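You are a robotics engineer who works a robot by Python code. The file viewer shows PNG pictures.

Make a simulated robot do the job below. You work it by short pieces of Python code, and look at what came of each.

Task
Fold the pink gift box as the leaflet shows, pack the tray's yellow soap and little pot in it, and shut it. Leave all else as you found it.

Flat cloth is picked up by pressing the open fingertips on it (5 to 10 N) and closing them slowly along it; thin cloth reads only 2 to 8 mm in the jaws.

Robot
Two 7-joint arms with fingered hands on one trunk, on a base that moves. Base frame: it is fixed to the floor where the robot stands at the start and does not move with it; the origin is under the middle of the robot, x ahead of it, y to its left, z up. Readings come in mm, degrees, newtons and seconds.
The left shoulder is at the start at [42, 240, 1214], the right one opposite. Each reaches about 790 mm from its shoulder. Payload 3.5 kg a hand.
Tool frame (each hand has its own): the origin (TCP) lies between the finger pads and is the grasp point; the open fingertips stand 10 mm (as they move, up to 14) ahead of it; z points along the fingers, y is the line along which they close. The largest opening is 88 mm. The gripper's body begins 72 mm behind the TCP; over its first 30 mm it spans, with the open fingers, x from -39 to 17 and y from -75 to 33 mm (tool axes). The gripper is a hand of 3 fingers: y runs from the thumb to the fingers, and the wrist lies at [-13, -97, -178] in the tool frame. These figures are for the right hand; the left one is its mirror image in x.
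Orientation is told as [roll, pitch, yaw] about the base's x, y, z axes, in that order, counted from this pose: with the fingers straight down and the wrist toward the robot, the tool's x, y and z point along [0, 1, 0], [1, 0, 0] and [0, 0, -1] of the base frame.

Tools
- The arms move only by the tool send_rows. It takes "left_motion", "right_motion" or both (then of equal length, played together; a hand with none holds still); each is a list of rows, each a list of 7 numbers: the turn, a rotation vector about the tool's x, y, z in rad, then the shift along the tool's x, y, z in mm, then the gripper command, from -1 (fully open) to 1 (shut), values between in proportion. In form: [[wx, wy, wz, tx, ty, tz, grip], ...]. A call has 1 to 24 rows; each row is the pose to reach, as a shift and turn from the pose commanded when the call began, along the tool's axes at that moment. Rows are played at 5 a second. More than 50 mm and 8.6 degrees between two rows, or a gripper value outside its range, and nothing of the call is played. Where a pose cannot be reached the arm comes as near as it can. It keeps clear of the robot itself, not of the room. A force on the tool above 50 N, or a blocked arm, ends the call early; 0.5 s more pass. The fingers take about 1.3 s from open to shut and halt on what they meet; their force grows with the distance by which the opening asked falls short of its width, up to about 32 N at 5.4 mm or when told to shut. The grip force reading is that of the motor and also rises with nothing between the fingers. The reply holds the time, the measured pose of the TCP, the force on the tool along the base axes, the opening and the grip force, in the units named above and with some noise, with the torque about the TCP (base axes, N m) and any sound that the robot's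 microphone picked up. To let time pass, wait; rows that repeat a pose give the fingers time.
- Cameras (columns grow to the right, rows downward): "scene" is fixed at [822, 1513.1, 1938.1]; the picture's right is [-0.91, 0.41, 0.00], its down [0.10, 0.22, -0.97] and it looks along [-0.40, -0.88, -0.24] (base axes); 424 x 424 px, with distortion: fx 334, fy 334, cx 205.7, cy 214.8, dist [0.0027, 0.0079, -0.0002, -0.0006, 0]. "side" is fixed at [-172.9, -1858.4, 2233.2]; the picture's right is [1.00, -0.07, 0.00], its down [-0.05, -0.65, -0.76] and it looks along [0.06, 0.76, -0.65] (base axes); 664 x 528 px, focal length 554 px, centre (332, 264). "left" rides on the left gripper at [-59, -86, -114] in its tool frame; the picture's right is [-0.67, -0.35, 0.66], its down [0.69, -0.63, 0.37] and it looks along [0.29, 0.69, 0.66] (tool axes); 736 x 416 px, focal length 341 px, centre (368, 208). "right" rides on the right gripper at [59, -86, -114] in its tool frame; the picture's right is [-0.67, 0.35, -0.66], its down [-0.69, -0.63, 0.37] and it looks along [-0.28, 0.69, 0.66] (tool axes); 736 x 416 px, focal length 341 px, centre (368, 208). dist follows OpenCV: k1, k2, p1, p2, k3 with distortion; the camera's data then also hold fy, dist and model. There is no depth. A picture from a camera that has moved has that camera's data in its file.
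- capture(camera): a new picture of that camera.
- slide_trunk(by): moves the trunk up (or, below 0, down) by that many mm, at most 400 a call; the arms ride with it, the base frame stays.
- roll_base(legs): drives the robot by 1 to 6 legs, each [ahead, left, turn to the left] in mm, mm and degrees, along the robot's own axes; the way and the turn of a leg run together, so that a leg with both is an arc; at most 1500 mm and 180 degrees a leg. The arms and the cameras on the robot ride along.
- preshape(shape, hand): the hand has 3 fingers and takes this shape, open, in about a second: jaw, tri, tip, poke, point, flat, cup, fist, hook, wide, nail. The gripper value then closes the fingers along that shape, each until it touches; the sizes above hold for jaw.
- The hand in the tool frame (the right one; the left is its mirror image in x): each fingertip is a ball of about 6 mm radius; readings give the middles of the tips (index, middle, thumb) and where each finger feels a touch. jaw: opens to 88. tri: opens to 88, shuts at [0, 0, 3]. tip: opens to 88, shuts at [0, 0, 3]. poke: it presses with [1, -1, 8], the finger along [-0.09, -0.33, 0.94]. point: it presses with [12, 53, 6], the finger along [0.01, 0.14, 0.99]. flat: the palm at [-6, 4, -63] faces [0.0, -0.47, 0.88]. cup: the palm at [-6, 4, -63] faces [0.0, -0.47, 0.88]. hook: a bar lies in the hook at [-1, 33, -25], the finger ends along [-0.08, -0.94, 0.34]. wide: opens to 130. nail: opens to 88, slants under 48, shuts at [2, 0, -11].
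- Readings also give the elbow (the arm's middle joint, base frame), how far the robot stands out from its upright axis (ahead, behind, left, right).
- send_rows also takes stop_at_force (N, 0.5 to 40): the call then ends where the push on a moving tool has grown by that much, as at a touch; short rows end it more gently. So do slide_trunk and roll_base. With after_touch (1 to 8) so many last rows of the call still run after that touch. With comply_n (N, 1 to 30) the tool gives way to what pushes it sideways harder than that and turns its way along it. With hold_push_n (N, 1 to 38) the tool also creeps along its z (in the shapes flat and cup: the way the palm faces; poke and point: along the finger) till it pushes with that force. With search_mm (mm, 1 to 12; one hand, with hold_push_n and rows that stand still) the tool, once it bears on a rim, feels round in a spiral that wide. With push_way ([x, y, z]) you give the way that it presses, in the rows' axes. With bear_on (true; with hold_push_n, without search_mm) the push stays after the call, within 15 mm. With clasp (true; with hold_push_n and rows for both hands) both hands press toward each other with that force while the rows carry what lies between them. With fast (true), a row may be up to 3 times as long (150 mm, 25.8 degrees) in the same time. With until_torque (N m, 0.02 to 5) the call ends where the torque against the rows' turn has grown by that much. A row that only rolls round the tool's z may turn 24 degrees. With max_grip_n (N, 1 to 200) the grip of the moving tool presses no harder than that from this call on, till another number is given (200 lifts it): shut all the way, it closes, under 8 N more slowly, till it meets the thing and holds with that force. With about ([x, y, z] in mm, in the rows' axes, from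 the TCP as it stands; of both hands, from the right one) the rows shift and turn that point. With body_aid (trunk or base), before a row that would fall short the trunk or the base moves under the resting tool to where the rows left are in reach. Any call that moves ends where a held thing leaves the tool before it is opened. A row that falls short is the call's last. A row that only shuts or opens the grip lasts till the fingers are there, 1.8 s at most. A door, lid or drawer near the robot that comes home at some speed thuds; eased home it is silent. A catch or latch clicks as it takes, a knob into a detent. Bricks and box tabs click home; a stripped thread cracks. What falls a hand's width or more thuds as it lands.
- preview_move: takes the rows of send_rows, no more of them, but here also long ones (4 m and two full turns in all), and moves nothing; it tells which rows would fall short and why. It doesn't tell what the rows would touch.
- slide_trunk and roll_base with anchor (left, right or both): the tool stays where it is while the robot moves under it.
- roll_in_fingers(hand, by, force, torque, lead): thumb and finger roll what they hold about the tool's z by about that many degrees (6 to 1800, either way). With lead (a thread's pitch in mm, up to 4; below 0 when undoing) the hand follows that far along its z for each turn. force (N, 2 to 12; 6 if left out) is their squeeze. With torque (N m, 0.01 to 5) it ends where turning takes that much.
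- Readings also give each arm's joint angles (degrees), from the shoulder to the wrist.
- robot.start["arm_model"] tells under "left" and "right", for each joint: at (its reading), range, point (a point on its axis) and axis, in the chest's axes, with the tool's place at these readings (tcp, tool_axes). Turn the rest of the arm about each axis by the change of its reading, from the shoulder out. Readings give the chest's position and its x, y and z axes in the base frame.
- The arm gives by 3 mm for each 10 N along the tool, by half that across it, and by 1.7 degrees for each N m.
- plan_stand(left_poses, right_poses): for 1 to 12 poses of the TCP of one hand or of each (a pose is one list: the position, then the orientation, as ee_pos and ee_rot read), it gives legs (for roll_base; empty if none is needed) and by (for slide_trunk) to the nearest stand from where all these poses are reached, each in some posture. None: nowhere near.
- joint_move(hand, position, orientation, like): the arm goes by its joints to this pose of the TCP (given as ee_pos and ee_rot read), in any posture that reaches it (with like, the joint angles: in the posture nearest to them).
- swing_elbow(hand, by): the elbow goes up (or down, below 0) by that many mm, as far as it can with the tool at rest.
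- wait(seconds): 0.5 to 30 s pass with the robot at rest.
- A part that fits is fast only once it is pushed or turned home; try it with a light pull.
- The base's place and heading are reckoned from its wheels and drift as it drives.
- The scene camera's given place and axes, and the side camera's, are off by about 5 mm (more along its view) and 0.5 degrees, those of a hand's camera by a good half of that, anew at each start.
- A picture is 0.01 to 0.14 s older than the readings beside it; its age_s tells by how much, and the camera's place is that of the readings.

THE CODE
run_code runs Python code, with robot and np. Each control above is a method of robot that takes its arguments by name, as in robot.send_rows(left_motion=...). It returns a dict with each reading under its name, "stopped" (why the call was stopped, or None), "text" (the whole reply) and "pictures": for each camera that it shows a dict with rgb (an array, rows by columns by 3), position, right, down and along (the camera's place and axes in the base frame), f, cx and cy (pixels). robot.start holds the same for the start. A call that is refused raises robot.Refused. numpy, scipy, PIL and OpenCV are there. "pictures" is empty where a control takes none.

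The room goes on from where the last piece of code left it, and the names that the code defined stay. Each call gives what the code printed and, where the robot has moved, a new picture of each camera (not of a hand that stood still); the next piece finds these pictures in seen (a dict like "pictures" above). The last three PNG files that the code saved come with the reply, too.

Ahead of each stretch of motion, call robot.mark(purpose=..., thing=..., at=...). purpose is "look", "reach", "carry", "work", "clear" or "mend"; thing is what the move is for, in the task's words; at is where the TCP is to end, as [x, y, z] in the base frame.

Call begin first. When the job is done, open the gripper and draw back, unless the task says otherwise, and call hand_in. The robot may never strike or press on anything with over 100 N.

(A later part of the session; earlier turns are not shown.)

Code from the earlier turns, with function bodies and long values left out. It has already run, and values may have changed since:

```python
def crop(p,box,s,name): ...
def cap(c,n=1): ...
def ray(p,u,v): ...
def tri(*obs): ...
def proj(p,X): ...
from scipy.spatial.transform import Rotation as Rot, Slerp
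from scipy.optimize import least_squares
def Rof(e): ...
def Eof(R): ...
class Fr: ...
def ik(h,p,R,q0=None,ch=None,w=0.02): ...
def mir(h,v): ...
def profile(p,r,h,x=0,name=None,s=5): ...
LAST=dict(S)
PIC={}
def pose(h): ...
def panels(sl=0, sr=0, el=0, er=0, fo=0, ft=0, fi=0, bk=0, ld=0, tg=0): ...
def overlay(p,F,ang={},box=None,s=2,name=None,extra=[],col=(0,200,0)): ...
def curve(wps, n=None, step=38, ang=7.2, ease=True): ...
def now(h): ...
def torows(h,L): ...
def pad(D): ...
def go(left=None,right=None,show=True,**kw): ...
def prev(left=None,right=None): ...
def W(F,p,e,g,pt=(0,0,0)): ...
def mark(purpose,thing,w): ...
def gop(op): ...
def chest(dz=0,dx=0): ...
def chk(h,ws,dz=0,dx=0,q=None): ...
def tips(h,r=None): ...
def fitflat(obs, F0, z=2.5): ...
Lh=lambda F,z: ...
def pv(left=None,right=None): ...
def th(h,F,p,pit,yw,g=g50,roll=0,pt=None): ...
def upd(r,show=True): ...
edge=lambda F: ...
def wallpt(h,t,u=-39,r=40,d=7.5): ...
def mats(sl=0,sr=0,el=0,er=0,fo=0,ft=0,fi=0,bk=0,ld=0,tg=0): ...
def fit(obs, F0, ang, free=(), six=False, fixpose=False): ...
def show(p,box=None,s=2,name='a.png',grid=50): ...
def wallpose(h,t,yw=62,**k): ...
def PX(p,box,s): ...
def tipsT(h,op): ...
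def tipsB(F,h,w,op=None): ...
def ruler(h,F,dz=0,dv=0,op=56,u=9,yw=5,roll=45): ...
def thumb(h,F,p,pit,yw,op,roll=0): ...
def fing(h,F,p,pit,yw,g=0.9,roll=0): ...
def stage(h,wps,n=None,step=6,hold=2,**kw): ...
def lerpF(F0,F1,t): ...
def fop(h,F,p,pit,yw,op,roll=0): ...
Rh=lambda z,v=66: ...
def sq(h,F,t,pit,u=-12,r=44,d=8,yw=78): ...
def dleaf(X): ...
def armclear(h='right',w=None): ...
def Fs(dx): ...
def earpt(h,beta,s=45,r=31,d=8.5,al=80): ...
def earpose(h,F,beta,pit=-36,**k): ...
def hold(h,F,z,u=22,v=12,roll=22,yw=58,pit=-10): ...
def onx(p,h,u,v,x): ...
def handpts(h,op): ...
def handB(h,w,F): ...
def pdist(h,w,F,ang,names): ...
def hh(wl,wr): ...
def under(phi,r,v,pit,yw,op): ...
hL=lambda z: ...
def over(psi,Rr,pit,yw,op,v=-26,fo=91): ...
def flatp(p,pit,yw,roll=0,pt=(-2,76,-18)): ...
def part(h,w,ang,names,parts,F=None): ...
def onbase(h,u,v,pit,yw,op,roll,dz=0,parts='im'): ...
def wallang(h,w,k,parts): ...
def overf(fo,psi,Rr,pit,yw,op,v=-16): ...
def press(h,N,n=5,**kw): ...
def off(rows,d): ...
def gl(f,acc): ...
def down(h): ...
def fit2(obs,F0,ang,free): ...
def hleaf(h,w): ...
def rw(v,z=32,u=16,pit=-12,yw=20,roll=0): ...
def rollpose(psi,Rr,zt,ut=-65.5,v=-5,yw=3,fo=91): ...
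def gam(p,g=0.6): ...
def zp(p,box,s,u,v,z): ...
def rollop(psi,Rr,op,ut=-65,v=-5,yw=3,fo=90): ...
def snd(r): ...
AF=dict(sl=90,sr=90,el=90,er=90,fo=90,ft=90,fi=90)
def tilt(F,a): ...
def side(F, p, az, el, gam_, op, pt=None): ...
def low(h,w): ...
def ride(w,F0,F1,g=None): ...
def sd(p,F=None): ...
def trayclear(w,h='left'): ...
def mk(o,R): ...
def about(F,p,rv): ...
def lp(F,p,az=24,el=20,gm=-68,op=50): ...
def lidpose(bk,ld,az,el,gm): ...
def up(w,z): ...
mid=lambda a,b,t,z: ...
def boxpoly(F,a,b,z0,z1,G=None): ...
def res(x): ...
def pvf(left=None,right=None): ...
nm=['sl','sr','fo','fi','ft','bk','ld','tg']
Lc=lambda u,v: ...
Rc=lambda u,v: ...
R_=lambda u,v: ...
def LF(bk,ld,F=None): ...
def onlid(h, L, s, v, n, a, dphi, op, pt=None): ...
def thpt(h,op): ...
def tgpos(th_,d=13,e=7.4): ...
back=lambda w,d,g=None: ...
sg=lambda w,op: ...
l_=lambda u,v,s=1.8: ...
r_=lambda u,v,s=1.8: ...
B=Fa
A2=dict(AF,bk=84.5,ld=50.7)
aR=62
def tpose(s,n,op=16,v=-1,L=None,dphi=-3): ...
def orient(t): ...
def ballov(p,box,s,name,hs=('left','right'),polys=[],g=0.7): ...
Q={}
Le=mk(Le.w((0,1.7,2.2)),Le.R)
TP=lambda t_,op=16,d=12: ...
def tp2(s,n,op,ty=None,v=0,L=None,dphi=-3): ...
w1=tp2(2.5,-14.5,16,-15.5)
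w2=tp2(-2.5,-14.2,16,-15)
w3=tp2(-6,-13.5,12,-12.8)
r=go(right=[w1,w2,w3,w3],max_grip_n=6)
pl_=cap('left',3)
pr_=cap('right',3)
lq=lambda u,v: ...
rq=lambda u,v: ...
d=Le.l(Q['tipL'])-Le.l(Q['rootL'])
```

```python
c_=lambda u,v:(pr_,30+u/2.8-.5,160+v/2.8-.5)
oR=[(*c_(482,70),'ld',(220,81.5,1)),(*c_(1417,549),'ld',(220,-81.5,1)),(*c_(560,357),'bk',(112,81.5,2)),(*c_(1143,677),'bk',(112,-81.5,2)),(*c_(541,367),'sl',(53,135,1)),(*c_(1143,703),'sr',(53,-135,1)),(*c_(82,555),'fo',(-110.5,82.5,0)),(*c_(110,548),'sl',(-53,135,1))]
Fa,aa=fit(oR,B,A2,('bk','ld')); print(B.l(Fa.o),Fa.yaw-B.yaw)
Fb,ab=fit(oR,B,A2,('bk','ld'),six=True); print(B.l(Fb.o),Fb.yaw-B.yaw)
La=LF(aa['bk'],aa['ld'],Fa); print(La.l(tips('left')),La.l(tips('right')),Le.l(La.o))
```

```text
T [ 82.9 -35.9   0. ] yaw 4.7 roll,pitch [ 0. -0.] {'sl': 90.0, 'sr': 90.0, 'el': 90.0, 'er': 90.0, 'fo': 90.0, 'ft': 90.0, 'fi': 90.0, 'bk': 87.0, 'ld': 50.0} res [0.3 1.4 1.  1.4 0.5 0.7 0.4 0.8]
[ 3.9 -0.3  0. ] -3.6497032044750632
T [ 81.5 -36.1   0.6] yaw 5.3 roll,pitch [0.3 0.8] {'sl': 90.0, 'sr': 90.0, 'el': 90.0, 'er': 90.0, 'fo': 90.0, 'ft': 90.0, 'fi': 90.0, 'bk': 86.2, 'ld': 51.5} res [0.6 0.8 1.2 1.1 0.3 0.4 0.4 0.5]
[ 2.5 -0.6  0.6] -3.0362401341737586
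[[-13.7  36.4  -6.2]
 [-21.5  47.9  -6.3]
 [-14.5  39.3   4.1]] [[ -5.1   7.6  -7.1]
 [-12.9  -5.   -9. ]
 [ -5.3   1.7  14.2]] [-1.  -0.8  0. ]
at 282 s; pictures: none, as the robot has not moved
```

```python
B=Fa; La=LF(87,50)
def guide(L,s,n,roll,pit,nf=7.6,v=1,yw=0,opmin=8):
    for op in np.arange(opmin,60,0.25):
        w=W(B,B.l(L.w((s,v,-n))),(roll,pit,yw),gop(op),pt=thpt('right',op)); t=tipsB(L,'right',w)
        if -t[:2,2].max()>=nf: break
    return w
print(Eof(B.R.T@now('right')[1]),Eof(B.R.T@now('left')[1]))
steps=[((87,54),(0,-15),(26,-35,2),-1.5),((87,58),(5,-14.2),(23,-27,1),-3),((86.5,62.5),(9,-12.5),(19,-19,0),-4.5),((86,67),(11,-10.5),(15,-12,0),-6)]
wl0=now('left'); pinch=np.array(LAST['left_ee_pos'])+Rof(LAST['left_ee_rot'])@[0,0,2.5]
RL=[];RR=[]
for (b,l),(s,n),(ro,pi,yw),d in steps:
    L=LF(b,l); w=ride(wl0,La,L); pc=L.w(La.l(pinch)); Qr=Rot.from_rotvec(B.R@[0,-np.radians(d),0]).as_matrix(); w=(pc+Qr@(w[0]-pc),Qr@w[1],w[2])
    wr=guide(L,s,n,ro,pi,yw=yw); RL.append(w); RR.append(wr); ang=dict(AF,bk=b,ld=l,tg=90)
    print(B.l(w[0]),low('left',w),trayclear(w),pdist('left',w,B,ang,['fo','ft','sl'])[:3],hh(w,wr),'op %.1f'%((1-wr[2])*44),tipsB(L,'right',wr).ravel())
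print(pvf(left=RL,right=RR))
```

```text
[ 28.  -42.2   3.8] [-41.9 -47.1   3.3]
[-13.6  41.4 116.2] (80.3, 'p4.0') [(99, 't3.6'), (99, 't3.6')] (46.9, 'ft', 't1.4') (18.3, 'i0.0', 'i0.0') op 12.5 [ -5.2   5.7  -8.5 -12.6  -6.1  -7.8  -0.    1.   15. ]
[-17.6  41.4 111.1] (67.9, 'p4.0') [(99, 't3.0'), (99, 't3.0')] (40.1, 'ft', 't1.2') (18.3, 'i0.0', 'i0.0') op 14.8 [ -6.3   5.5  -9.6 -12.6  -6.7  -7.7   5.    1.   14.2]
[-20.6  41.4 105.6] (55.3, 'p4.0') [(99, 't2.8'), (99, 't2.8')] (33.3, 'ft', 't1.2') (18.2, 'i0.0', 'i0.0') op 17.5 [ -9.    5.1 -10.4 -14.   -7.6  -7.7   9.    1.   12.5]
[-23.3  41.4  99.9] (42.5, 'p4.0') [(99, 't2.6'), (99, 't2.6')] (26.3, 'ft', 't1.2') (17.9, 'i0.0', 'i0.0') op 21.2 [-14.1   5.2 -10.6 -17.9  -7.9  -7.7  11.    1.   10.5]
every row is in reach
at 282 s; pictures: scene, side
```

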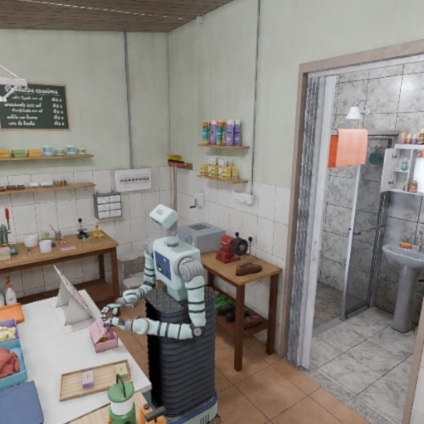

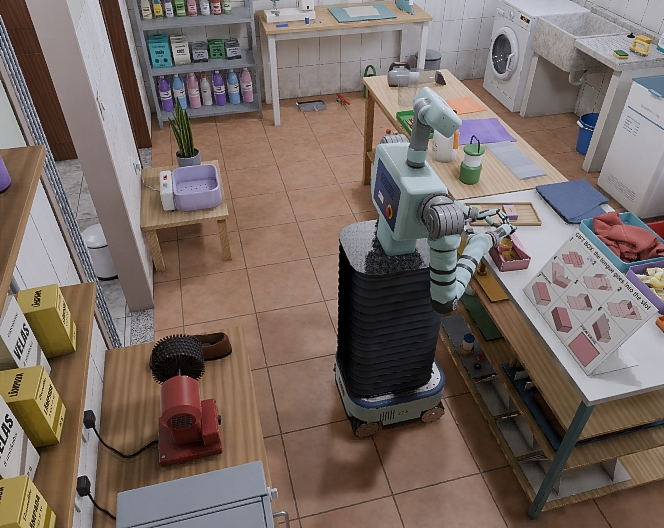

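```python
RR=[guide(LF(b,l),s,n,ro,pi,nf=nf,yw=yw) for ((b,l),(s,n),(ro,pi,yw),d),nf in zip(steps,(10,9.5,9,8.5))]
print([(1-w[2])*44 for w in RR])
mark('work','lid of the pink gift box',RR[-1])
rr=curve([now('right')]+RR,n=7); rl=curve([now('left')]+RL,n=len(rr))
r=go(left=rl,right=rr,max_grip_n=12)
A2=dict(AF,bk=86,ld=67,tg=80); Lb=LF(86,67)
print(r['left_grip_force'],r['right_grip_force'],r['right_fingertips'],Lb.l(tips('right')))
pl_=cap('left',3); pr_=cap('right',3)
overlay(gam(pl_,0.7),B,A2,s=1.8,name='a.png'); overlay(gam(pr_,0.7),B,A2,s=1.8,name='b.png')
```

```text
[np.float64(14.999999999999996), np.float64(17.0), np.float64(19.499999999999996), np.float64(22.5)]
left tcpB [-22.2  42.7 100.3] F [-0.9 -0.   1.6] op 3.7 touch [[-4.1, 2.6, 3.4], [8.8, 2.3, 3.7], [-2.5, -0.7, 1.6]]
right tcpB [-34.8   0.4 108.4] F [-0.1 -0.4  1.4] op 22.0 touch [None, [-14.1, 16.2, 10.4], None]
clock: 284.1
12.5 0.1 [[5.0, 16.6, 2.9], [-9.8, 16.5, 4.3], [-0.3, -18.1, 1.2]] [[-14.1   5.9 -12.2]
 [-17.2  -8.   -8.1]
 [ 13.    0.5   9.4]]
at 284 s; pictures: scene, right, left, side, a.png, b.png
```

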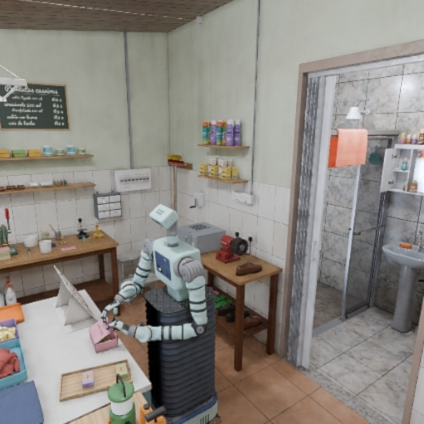

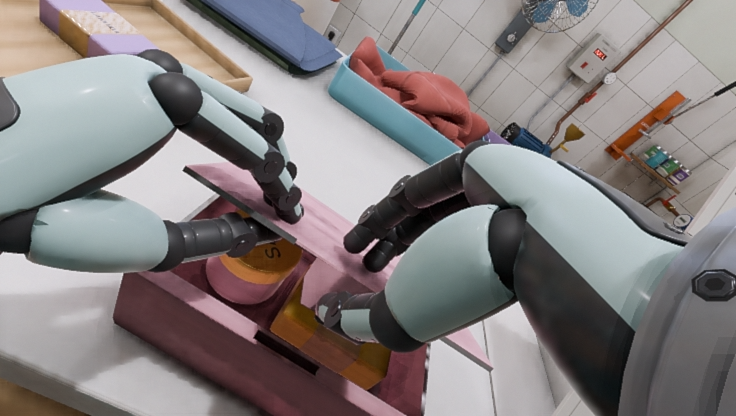

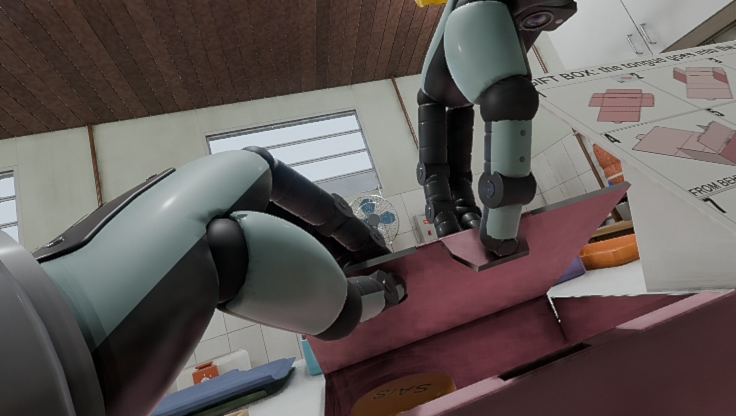

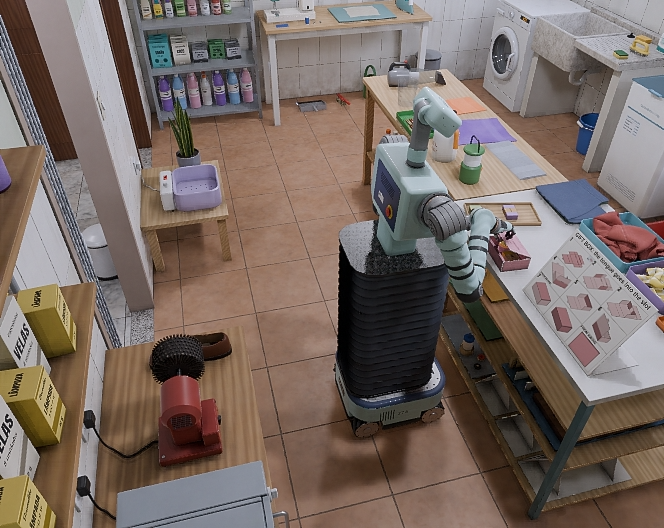

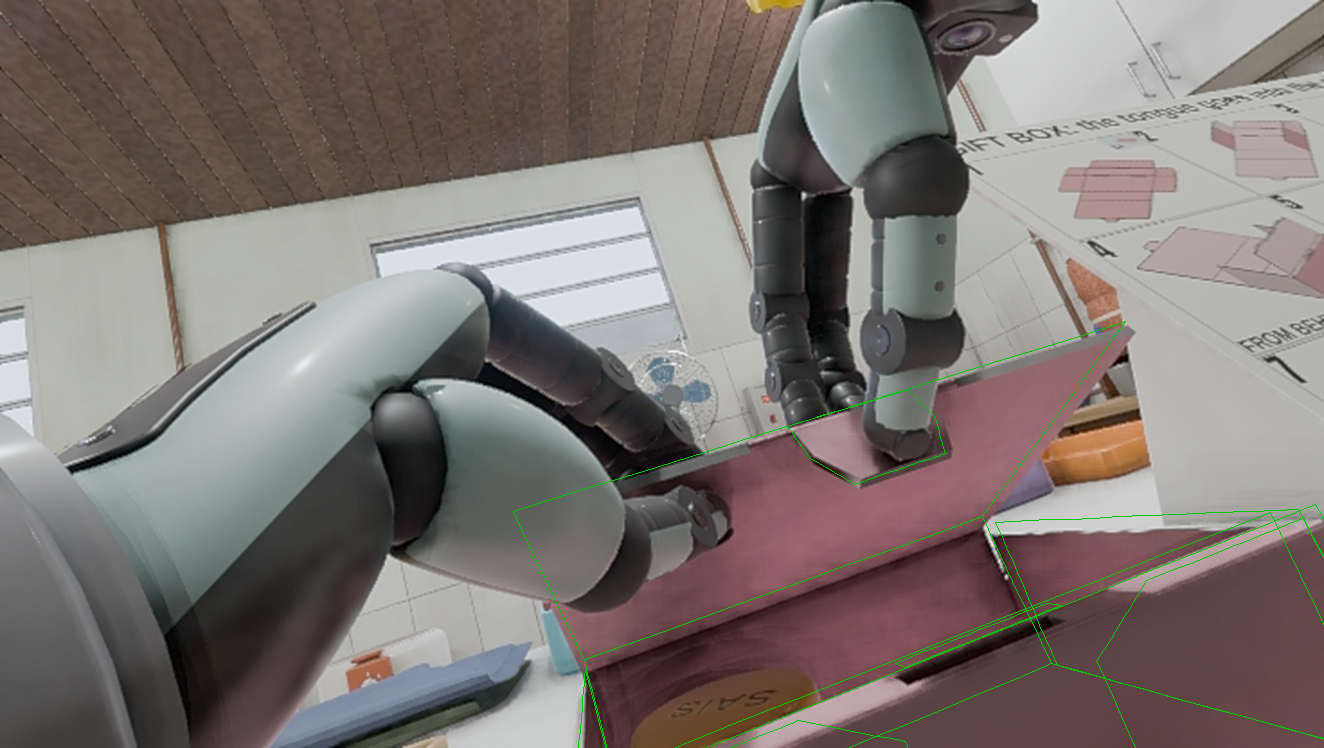

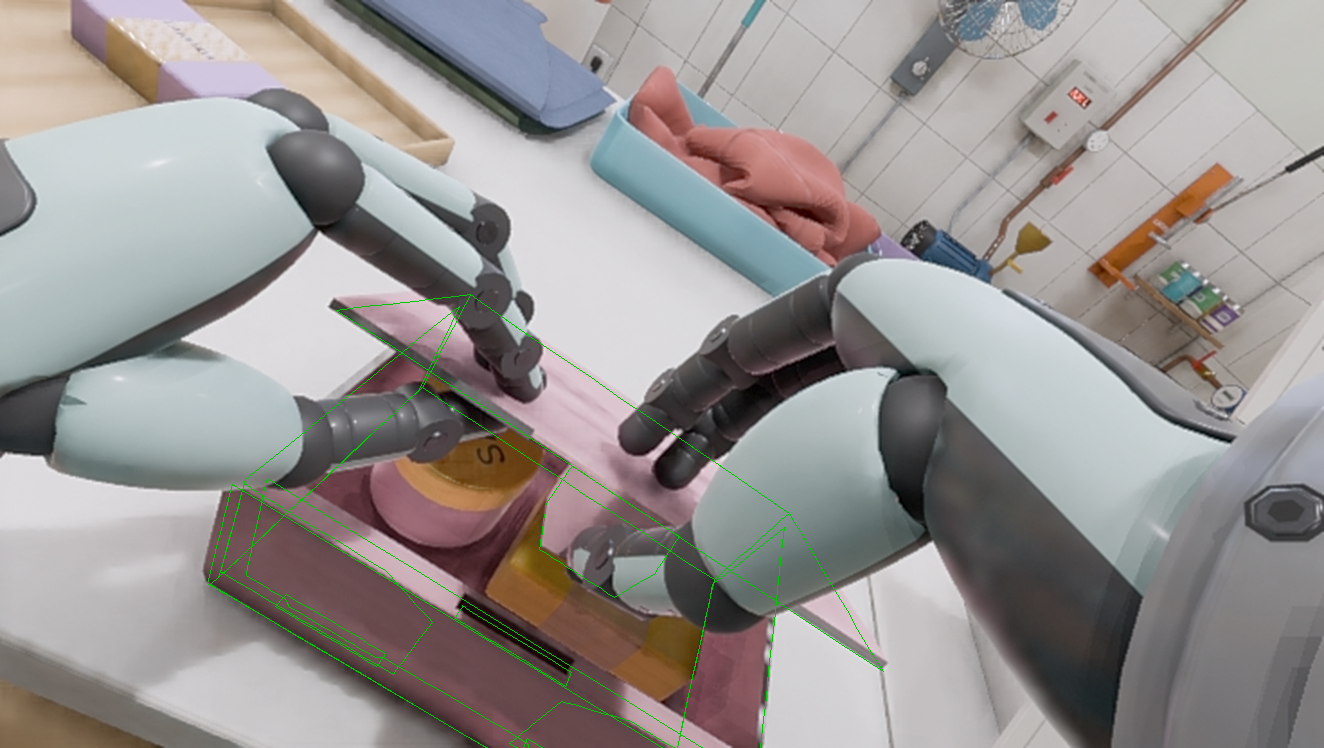

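```python
w0=now('left'); o0=sg(w0,20); b1=back(o0,32)
print(B.l(b1[0]),pdist('left',o0,B,A2,['fo','ft','sl']),pdist('left',b1,B,A2,nm))
def camview(h,w,X):
    p=PIC[h]; p0,R0_=pose(h); q=dict(p)
    q['position']=w[0]+w[1]@(R0_.T@(p['position']-p0))
    for k in('right','down','along'): q[k]=w[1]@R0_.T@p[k]
    return B.l(q['position']),proj(q,B.w(X))
for p_,e_ in(((-55,95,118),(-42,-40,3)),((-52,105,120),(-42,-36,-8)),((-45,115,115),(-42,-34,-15))):
    V=W(B,p_,e_,gop(24)); print(camview('left',V,[(-53.5,17,56),(-53.5,-17,56),(-47,0,78)]),hh(V,now('right')),pdist('left',V,B,A2,nm)[:3],low('left',V),trayclear(V))
```

```text
[-43.3  63.2 112.9] (22.1, 'ft', 't1.0', [-116.0, 51.0]) (8.7, 'ld', 't0.0', [220.0, 61.0])
Traceback (most recent call last):
  File "code181", line 10, in <module>
    V=W(B,p_,e_,gop(24)); print(camview('left',V,[(-53.5,17,56),(-53.5,-17,56),(-47,0,78)]),hh(V,now('right')),pdist('left',V,B,A2,nm)[:3],low('left',V),trayclear(V))
                                ~~~~~~~^^^^^^^^^^^^^^^^^^^^^^^^^^^^^^^^^^^^^^^^^^^^^^^^^^^^
  File "code181", line 5, in camview
    p=PIC[h]; p0,R0_=pose(h); q=dict(p)
      ~~~^^^
KeyError: 'left'
at 284 s; pictures: none, as the robot has not moved
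```

```python
def camview(h,w,X):
    p=pl_ if h=='left' else pr_; p0,R0_=pose(h); q=dict(p)
    q['position']=w[0]+w[1]@(R0_.T@(p['position']-p0))
    for k in('right','down','along'): q[k]=w[1]@R0_.T@p[k]
    return B.l(q['position']),proj(q,B.w(X)).ravel()
print(camview('left',w0,[(-53.5,17,56),(-53.5,-17,56),(-47,0,78)]))
for p_,e_ in(((-55,90,118),(-42,-42,3)),((-52,100,120),(-42,-38,-8)),((-40,110,115),(-42,-34,-18))):
    V=W(B,p_,e_,gop(24)); print(camview('left',V,[(-53.5,17,56),(-53.5,-17,56),(-47,0,78)]),hh(V,now('right')),pdist('left',V,B,A2,nm)[:3],low('left',V),trayclear(V))
```

```text
(array([-175.4,   65.8,   94.7]), array([500.2, 366.1, 583.2, 333.4, 509.1, 288.8]))
(array([-204.3,  113.5,  152.6]), array([548.7, 345.8, 605.2, 323.5, 557.6, 290. ])) (72.7, 'i0.0', 'i0.0') (15.5, 'ld', 'm0.0') (98.5, 't0.0') [(99, 'i3.0'), (99, 'i3.0')]
(array([-191.3,  151.2,  164.8]), array([540.4, 330.3, 581.6, 307.2, 544.5, 279.8])) (79.2, 'i0.0', 'i0.0') (20.5, 'ld', 'm0.0') (101.4, 't0.0') [(99, 't0.8'), (99, 't0.8')]
(array([-165. ,  183.5,  169.8]), array([540.2, 307.7, 569.7, 284.2, 540.2, 260.3])) (83.4, 'i0.0', 'i0.0') (21.2, 'ld', 'i0.0') (97.4, 't0.0') [(99, 'p1.6'), (99, 'p1.6')]
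at 284 s; pictures: none, as the robot has not moved
```

```python
V=W(B,(-60,90,117),(-42,-43,-2),gop(22))
rows=curve([o0,b1,V],step=24)
print([pdist('left',w,B,A2,nm)[0] for w in rows])
mark('clear','lid of the pink gift box',V)
r=go(left=[o0,o0,o0]+rows)
print(r['right_fingertips'],Lb.l(tips('right')))
pl_=cap('left',3); pr_=cap('right',3)
overlay(gam(pl_,0.7),B,A2,box=(368,150,736,416),s=3.6,name='a.png'); overlay(gam(pr_,0.7),B,A2,box=(90,130,530,416),s=3.2,name='b.png')
```

```text
[5.9, 8.9, 10.1, 12.2, 14.0]
left tcpB [-60.2  89.7 116.3] F [-0.6  0.4 -0.1] op 21.1 touch None
right tcpB [-34.6   0.7 108.6] F [ 0.6 -0.1  1.1] op 23.0 touch [None, [-12.7, 16.2, 9.6], None]
clock: 287.6
[[5.0, 16.6, 2.9], [-9.4, 17.3, 3.2], [-0.4, -18.0, 3.5]] [[-14.2   6.2 -12.4]
 [-17.2  -7.6  -9.7]
 [ 11.6   1.3  10.8]]
at 288 s; pictures: scene, left, side, a.png, b.png
```

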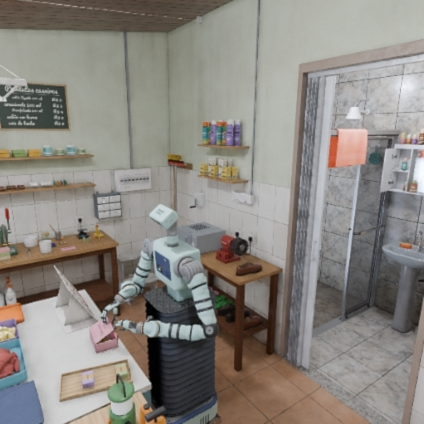

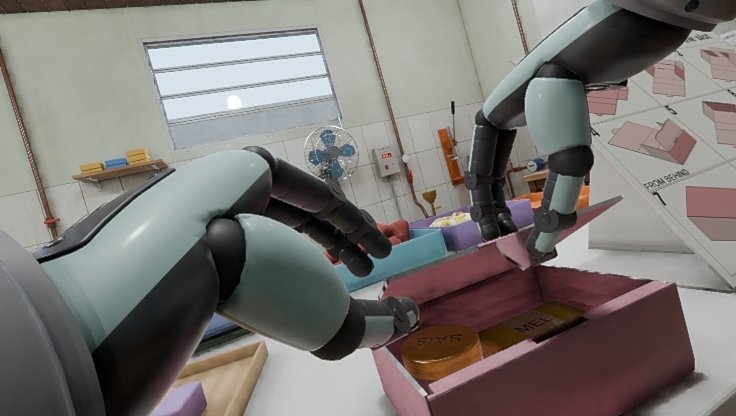

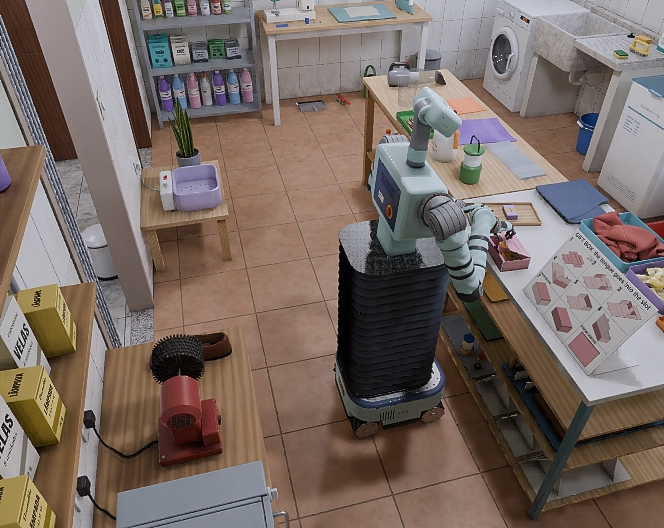

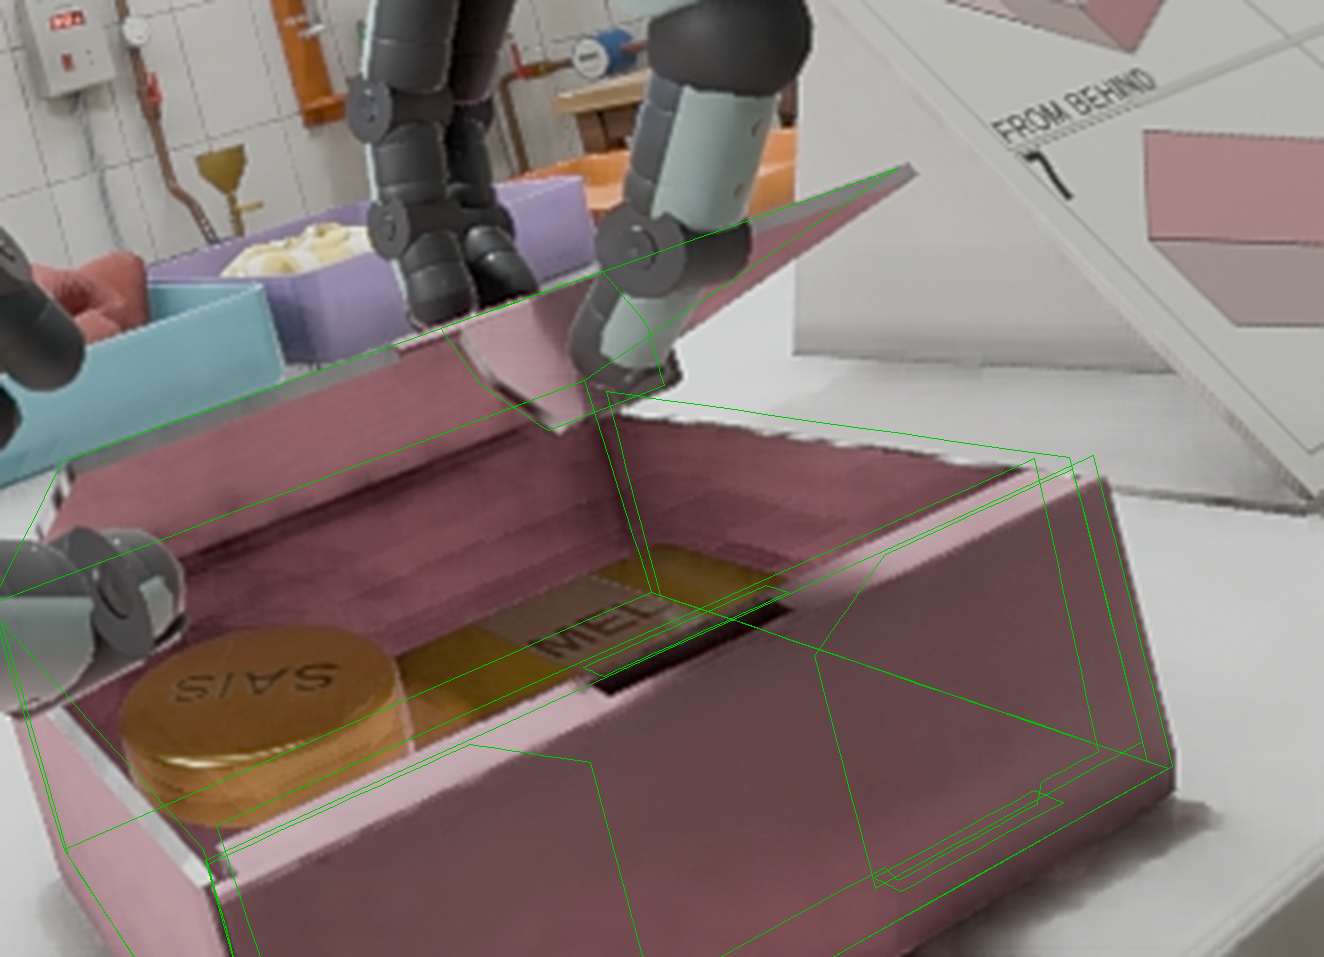

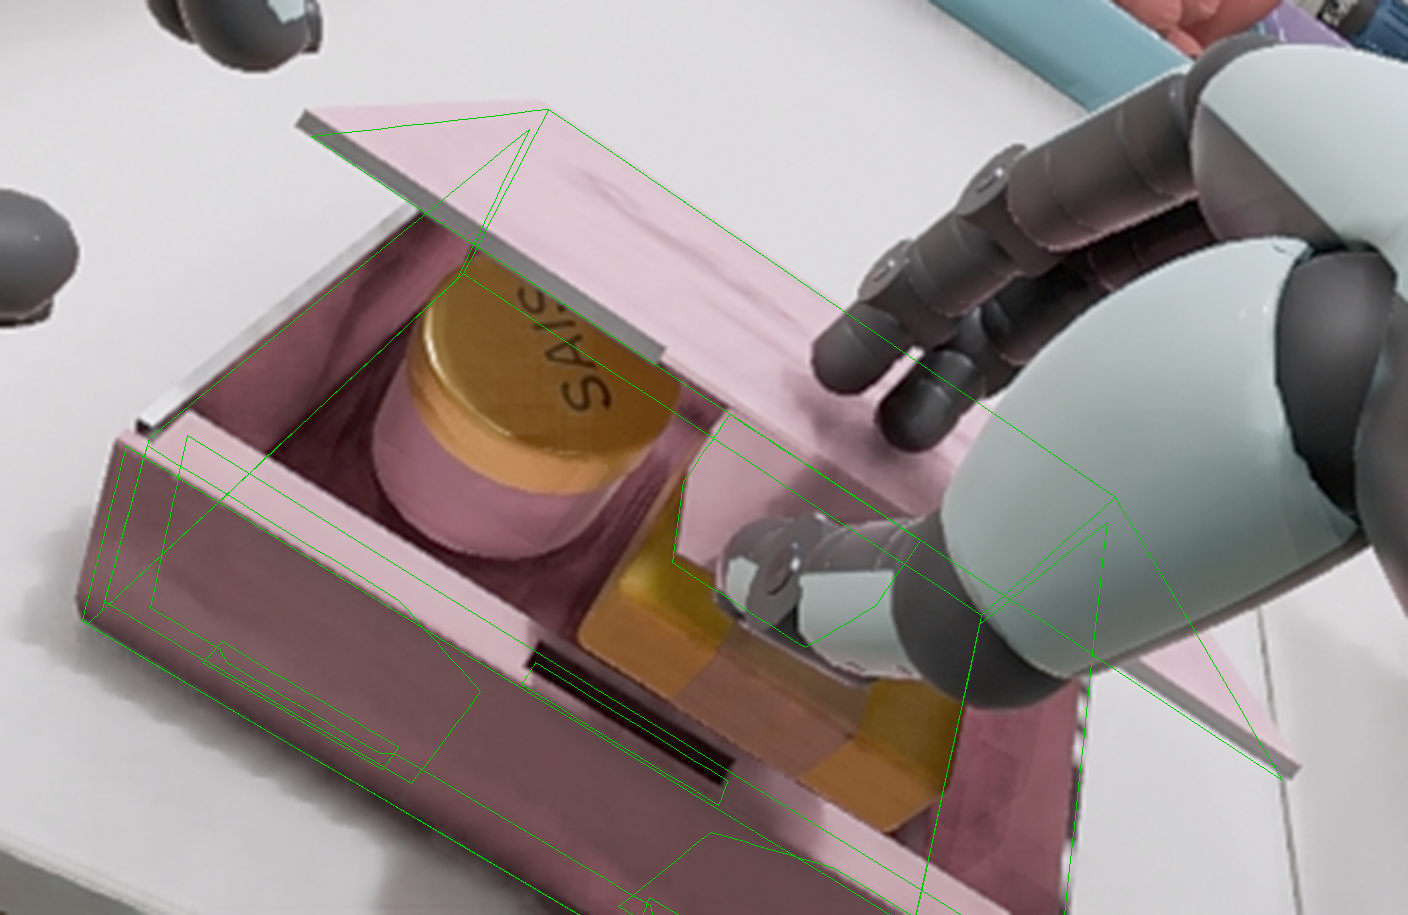

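```python
r2=lambda u,v:(pr_,90+u/3.2-.5,130+v/3.2-.5); l2=lambda u,v:(pl_,368+u/3.6-.5,150+v/3.6-.5)
oR=[(*r2(302,119),'ld',(220,81.5,1)),(*r2(1295,769),'ld',(220,-81.5,1)),(*r2(541,100),'bk',(112.5,81.5,0)),(*r2(729,408),'tg',(220,16,0)),(*r2(676,553),'tg',(240.5,11,0)),
    (*r2(538,641),'ft',(-115,17.7,0)),(*r2(525,667),'ft',(-110,17.7,0)),(*r2(735,763),'ft',(-115,-17.7,0)),(*r2(722,788),'ft',(-110,-17.7,0)),(*r2(119,435),'fo',(-110.5,82.5,-0.7)),(*r2(80,615),'fo',(-56,82.5,-0.7)),(*r2(141,424),'sl',(-53,135,1))]
oL=[(*l2(66,466),'ld',(220,81.5,1)),(*l2(912,170),'ld',(220,-81.5,1)),(*l2(458,330),'tg',(220,16,0)),(*l2(560,429),'tg',(240.5,11,0.5)),(*l2(592,683),'ft',(-115,17.7,0)),(*l2(611,695),'ft',(-110,17.7,0)),(*l2(775,601),'ft',(-115,-17.7,0)),(*l2(792,609),'ft',(-110,-17.7,0)),(*l2(1103,476),'fo',(-110.5,-82.5,-0.7)),(*l2(1173,790),'fo',(-56,-82.5,-0.7)),(*l2(213,893),'fo',(-110.5,82.5,-0.7)),(*l2(622,410),'sr',(53,-135,1))]
for o in(oR,oL):
    F_,a_=fit(o,B,A2,('bk','ld','tg'),six=True); M=mats(**a_); print(B.l(F_.o),F_.yaw-B.yaw,'hinge',(M['ld']@[220,0,1,1])[:3],'tip',(M['tg']@[240.5,0,1,1])[:3])
    if o is oR: FRr,aRr=F_,a_
print(LF(aRr['bk'],aRr['ld'],FRr).l(tips('right')))
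```

```text
T [ 85.5 -34.2   1.4] yaw 5.2 roll,pitch [ 0.1 -0.6] {'sl': 90.0, 'sr': 90.0, 'el': 90.0, 'er': 90.0, 'fo': 90.0, 'ft': 90.0, 'fi': 90.0, 'bk': 90.1, 'ld': 61.5, 'tg': 82.4} res [0.4 0.5 0.2 0.6 0.3 0.3 0.4 0.5 0.2 0.6 0.6 1.3]
[2.4 2.  1.4] 0.5144582795852779 hinge [-39.    0.  108.4] tip [-51.1   0.   91.8]
T [ 85.8 -38.7  -5.1] yaw 4.1 roll,pitch [-0.2 -0.2] {'sl': 90.0, 'sr': 90.0, 'el': 90.0, 'er': 90.0, 'fo': 90.0, 'ft': 90.0, 'fi': 90.0, 'bk': 91.4, 'ld': 59.1, 'tg': 81.8} res [1.4 0.  0.6 0.  1.3 0.6 1.4 0.5 0.8 2.  1.6 1.9]
[ 3.1 -2.5 -5.1] -0.5746753781180018 hinge [-39.2   0.  110.3] tip [-51.8   0.   94.1]
[[-16.9   4.6 -10.1]
 [-19.8  -9.2  -7.5]
 [  8.5  -0.   13.5]]
at 288 s; pictures: none, as the robot has not moved
```

```python
B=FRr
from scipy.optimize import brentq
def guide2(L,s,n,roll,nf=7.6,v=0,op=22.5):
    def f(pit): return W(B,B.l(L.w((s,v,-n))),(roll,pit,0),gop(op),pt=thpt('right',op))
    pit=brentq(lambda p:-tipsB(L,'right',f(p))[:2,2].max()-nf,-60,20); return f(pit)
print(Eof(B.R.T@now('right')[1]),B.l(tips('right')))
wa=guide2(LF(89.2,70.5),8.5,-11.2,11); wb=guide2(LF(88.3,79.3),8.5,-9,6)
for w in(wa,wb): print(Eof(B.R.T@w[1]),tipsB(B,'right',w).ravel(),hh(now('left'),w))
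mark('work','tongue of the lid',wb)
r=go(right=curve([now('right'),wa,wb],n=6))
A2=dict(AF,bk=88.3,ld=79.3,tg=86)
print(r['right_fingertips'],B.l(tips('right')))
pl_=cap('left',4); pr_=cap('right',4)
crop(gam(pl_,0.6),(480,250,640,380),8,'a.png'); crop(gam(pr_,0.6),(230,200,410,360),7,'b.png')
```

```text
[ 14.7 -11.3  -0.7] [[-19.4   4.6 109.3]
 [-18.1  -9.2 105.6]
 [-53.   -0.  100.6]]
[ 11.  -17.3  -0. ] [-23.9   4.2  97.4 -21.8  -9.1  94.1 -56.4  -0.   86.9] (71.4, 'i0.0', 'i1.8')
[  6.  -19.9  -0. ] [-26.    4.2  84.7 -24.1  -9.4  82.7 -58.1  -0.   73.2] (56.1, 'c1.0', 'c1.0')
left tcpB [-60.6  88.5 115. ] F [0.6 0.1 0.4] op 21.1 touch None
right tcpB [-42.1  -2.7  81.8] F [-1.7  1.3  2. ] op 22.4 touch [None, [-12.8, 16.4, 9.0], [-0.2, -13.3, 5.8]]
clock: 289.2
[[5.0, 16.6, 2.9], [-9.4, 17.3, 3.2], [-0.4, -18.0, 3.5]] [[-25.7   2.6  85.3]
 [-24.4 -11.7  83.8]
 [-57.8  -2.7  72.4]]
at 289 s; pictures: scene, right, side, a.png, b.png
```

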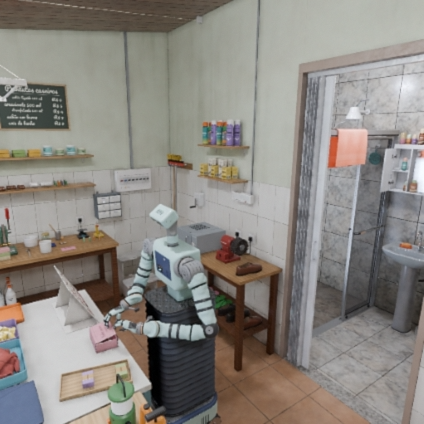

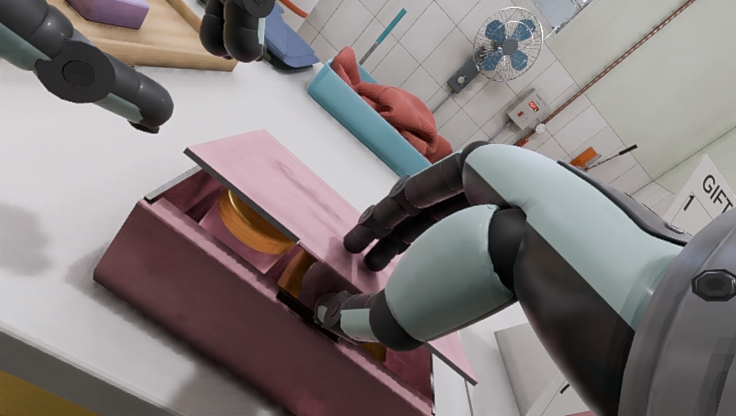

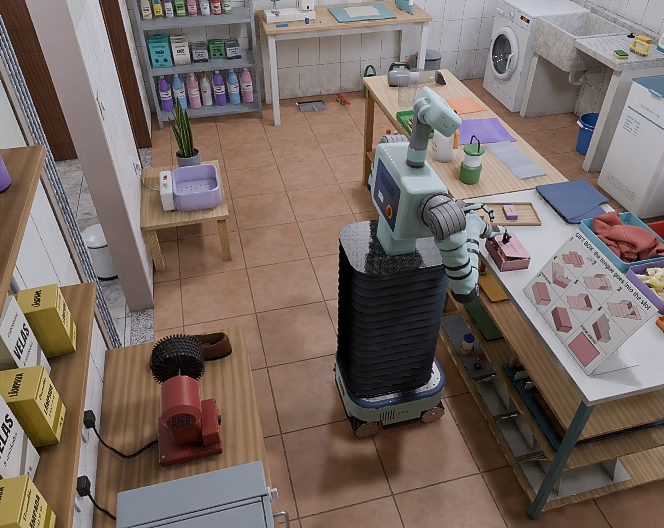

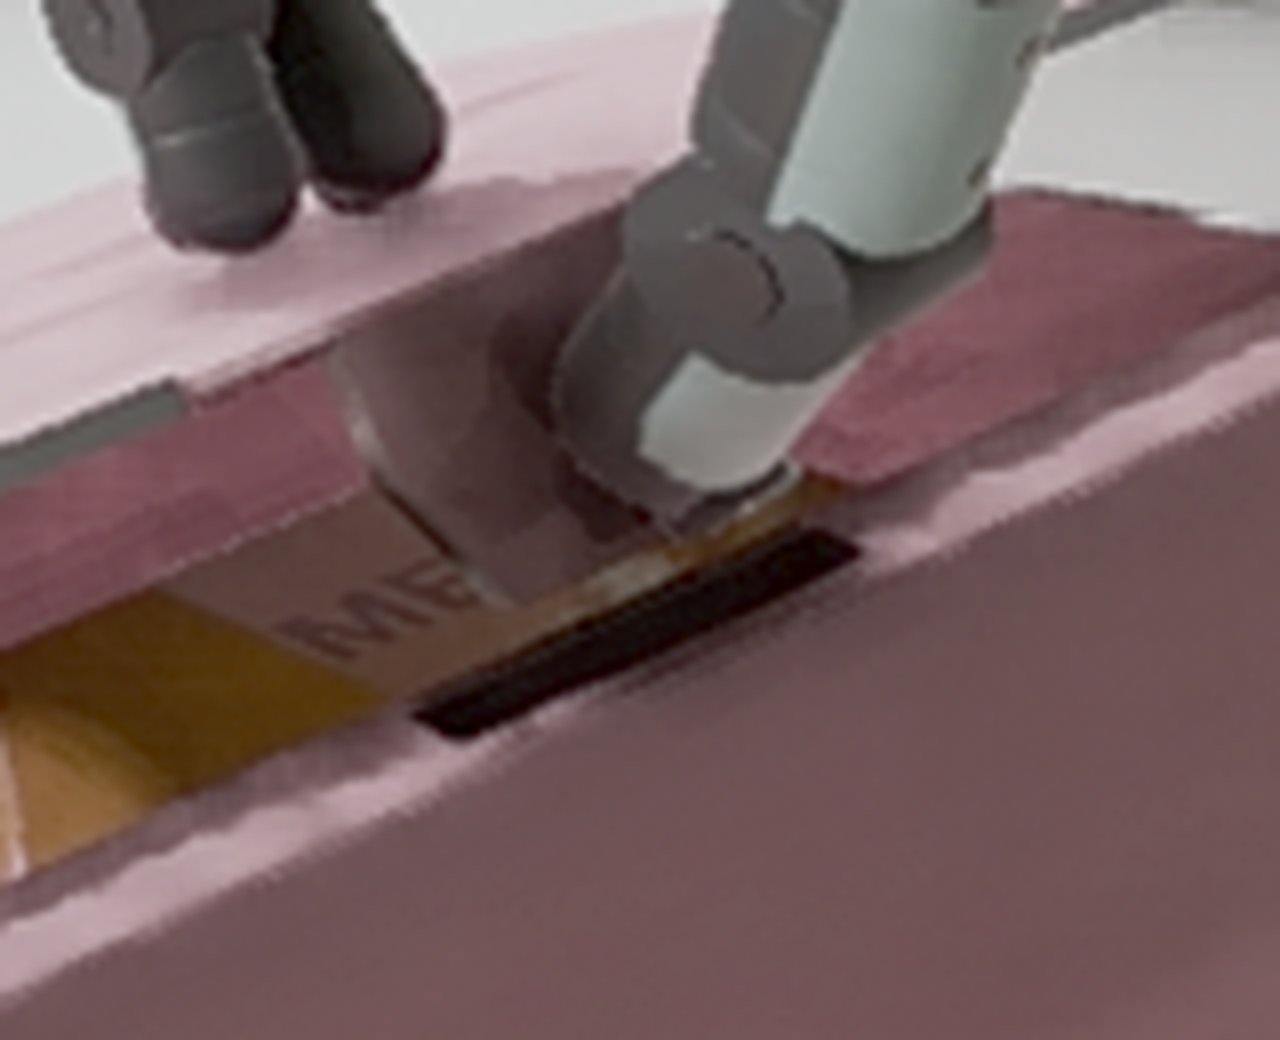

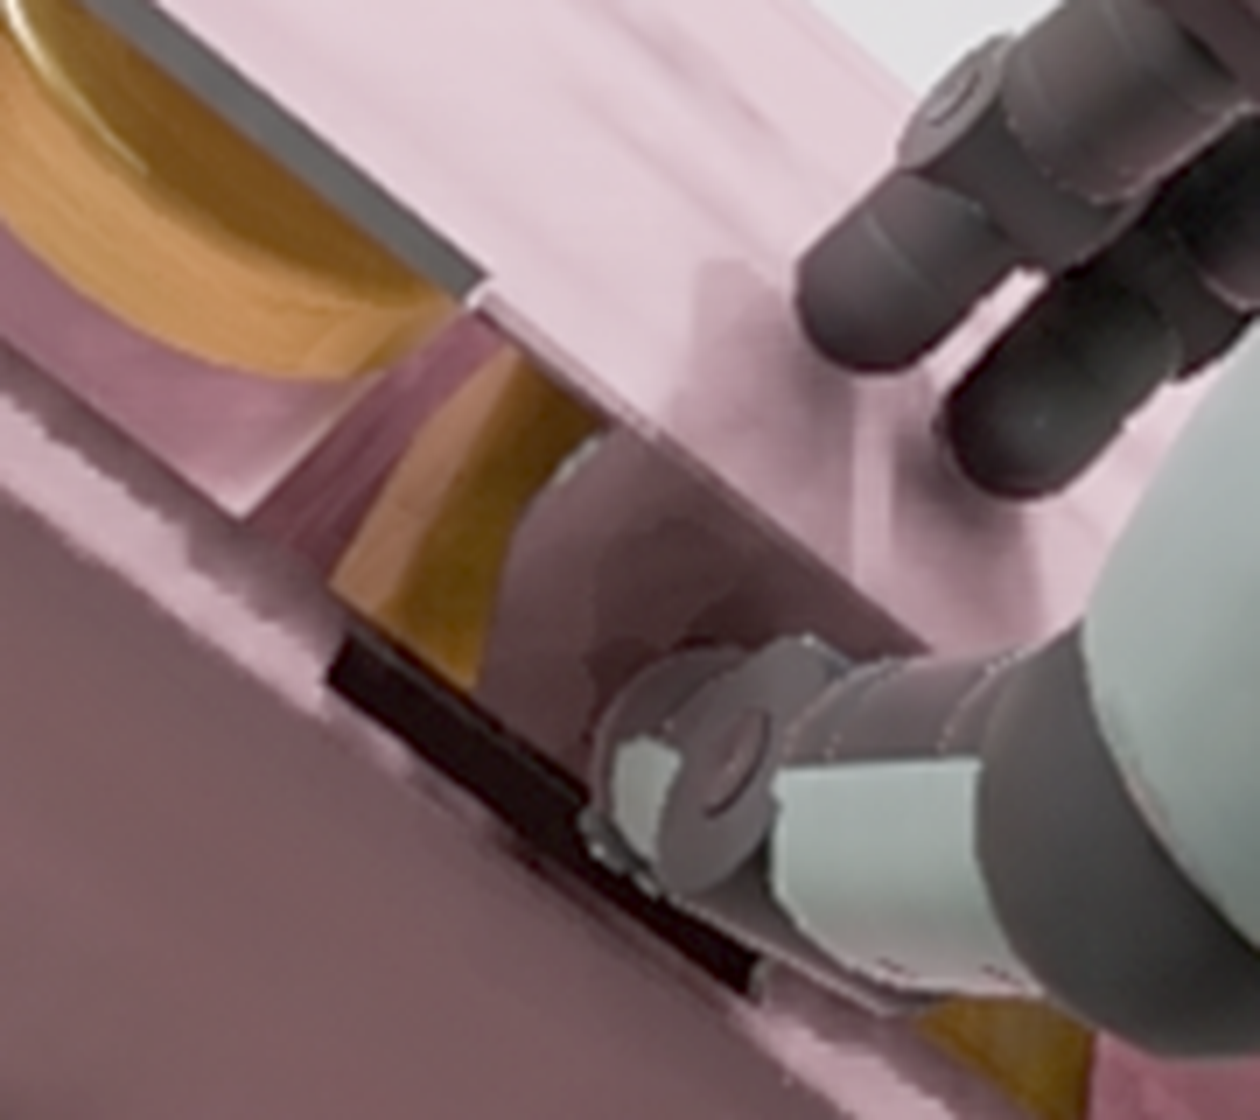

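```python
lq=lambda u,v:(pl_,480+u/8-.5,250+v/8-.5); rq=lambda u,v:(pr_,230+u/7-.5,200+v/7-.5)
def shifted(p,pts,Xs):
    # shift the camera so that the known points lie on their rays
    def f(d):
        e=[]
        for (pp,u,v),X in zip(pts,Xs):
            o,dd=ray(pp,u,v); x=X-(o+d); e+=list(x-dd*(x@dd))
        return np.r_[e,0.15*d]
    s=least_squares(f,np.zeros(3)); q=dict(p); q['position']=p['position']+s.x; print('shift',s.x@B.R,np.abs(s.fun[:-3]).max()); return q
SX=B.w([(-51,17.7,56),(-56,17.7,56),(-51,-17.7,56),(-56,-17.7,56)])
pL=shifted(pl_,[lq(408,713),lq(458,742),lq(815,527),lq(865,552)],SX); pR=shifted(pr_,[rq(350,633),rq(325,688),rq(767,957),rq(750,1002)],SX)
def onv(p,u,v,vv):
    o,d=ray(p,u,v); o=B.l(o); d=d@B.R; return o+d*(vv-o[1])/d[1]
for n,a,b,vv in(('tip outer',(510,608),(476,700),11),('root',(345,345),(640,432),16)):
    X,e=tri((pL,*lq(*a)[1:]),(pR,*rq(*b)[1:])); print(n,B.l(X),e,onv(pL,*lq(*a)[1:],vv),onv(pR,*rq(*b)[1:],vv))
print(B.l(pL['position']),B.l(pR['position']))
```

```text
shift [1.8 1.3 4.2] 0.45308545941074385
shift [-1.8  0.5  1.8] 0.41685620698299886
tip outer [-54.5  10.1  61.6] [0.2, 0.2] [-55.4  11.   62.3] [-57.7  11.   64.4]
root [-49.1  13.9  80.4] [0.4, 0.4] [-52.5  16.   81.5] [-56.  16.  86.]
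[-205.5  126.7  153.1] [-163.7   45.   166.8]
at 289 s; pictures: none, as the robot has not moved
```

```python
w0=now('right'); tp=tips('right'); fm=tp[1]
def pivot(w,c,dpit,droll,d,op=None):
    Qr=Rot.from_rotvec(B.R@np.radians([droll,dpit,0])).as_matrix(); return (c+B.R@np.array(d,float)+Qr@(w[0]-c),Qr@w[1],w[2] if op is None else gop(op))
w1=pivot(w0,fm,0.7,-1,(0,0.5,-3.7)); w2=pivot(w0,fm,1.5,-2,(0,1,-7.6))
print(tipsB(B,'right',w0).ravel(),tipsB(B,'right',w2).ravel())
r=go(right=[w1,w2],stop_at_force=4)
print(r['right_fingertips'],B.l(tips('right')))
pl_=cap('left',4); pr_=cap('right',4)
crop(gam(pl_,0.6),(480,250,640,380),8,'a.png'); crop(gam(pr_,0.6),(230,200,410,360),7,'b.png')
```

```text
[-25.6   2.3  85.5 -23.7 -11.3  83.5 -57.7  -2.   73.9] [-25.6   3.3  77.4 -23.7 -10.3  75.8 -58.   -1.3  66.8]
left tcpB [-60.9  88.4 115.2] F [ 0.6 -0.6 -1.4] op 21.1 touch None
right tcpB [-41.4  -1.   74.9] F [ 0.6 -0.   3.7] op 23.1 touch [None, [-12.8, 16.3, 9.7], [-0.1, -12.1, 4.3]]
clock: 290.1
[[5.0, 16.6, 2.9], [-9.2, 17.5, 2.5], [-0.3, -16.7, 2.0]] [[-24.9   4.3  77.7]
 [-23.7  -9.8  77.5]
 [-56.6  -1.4  67.7]]
at 290 s; pictures: scene, right, side, a.png, b.png
```

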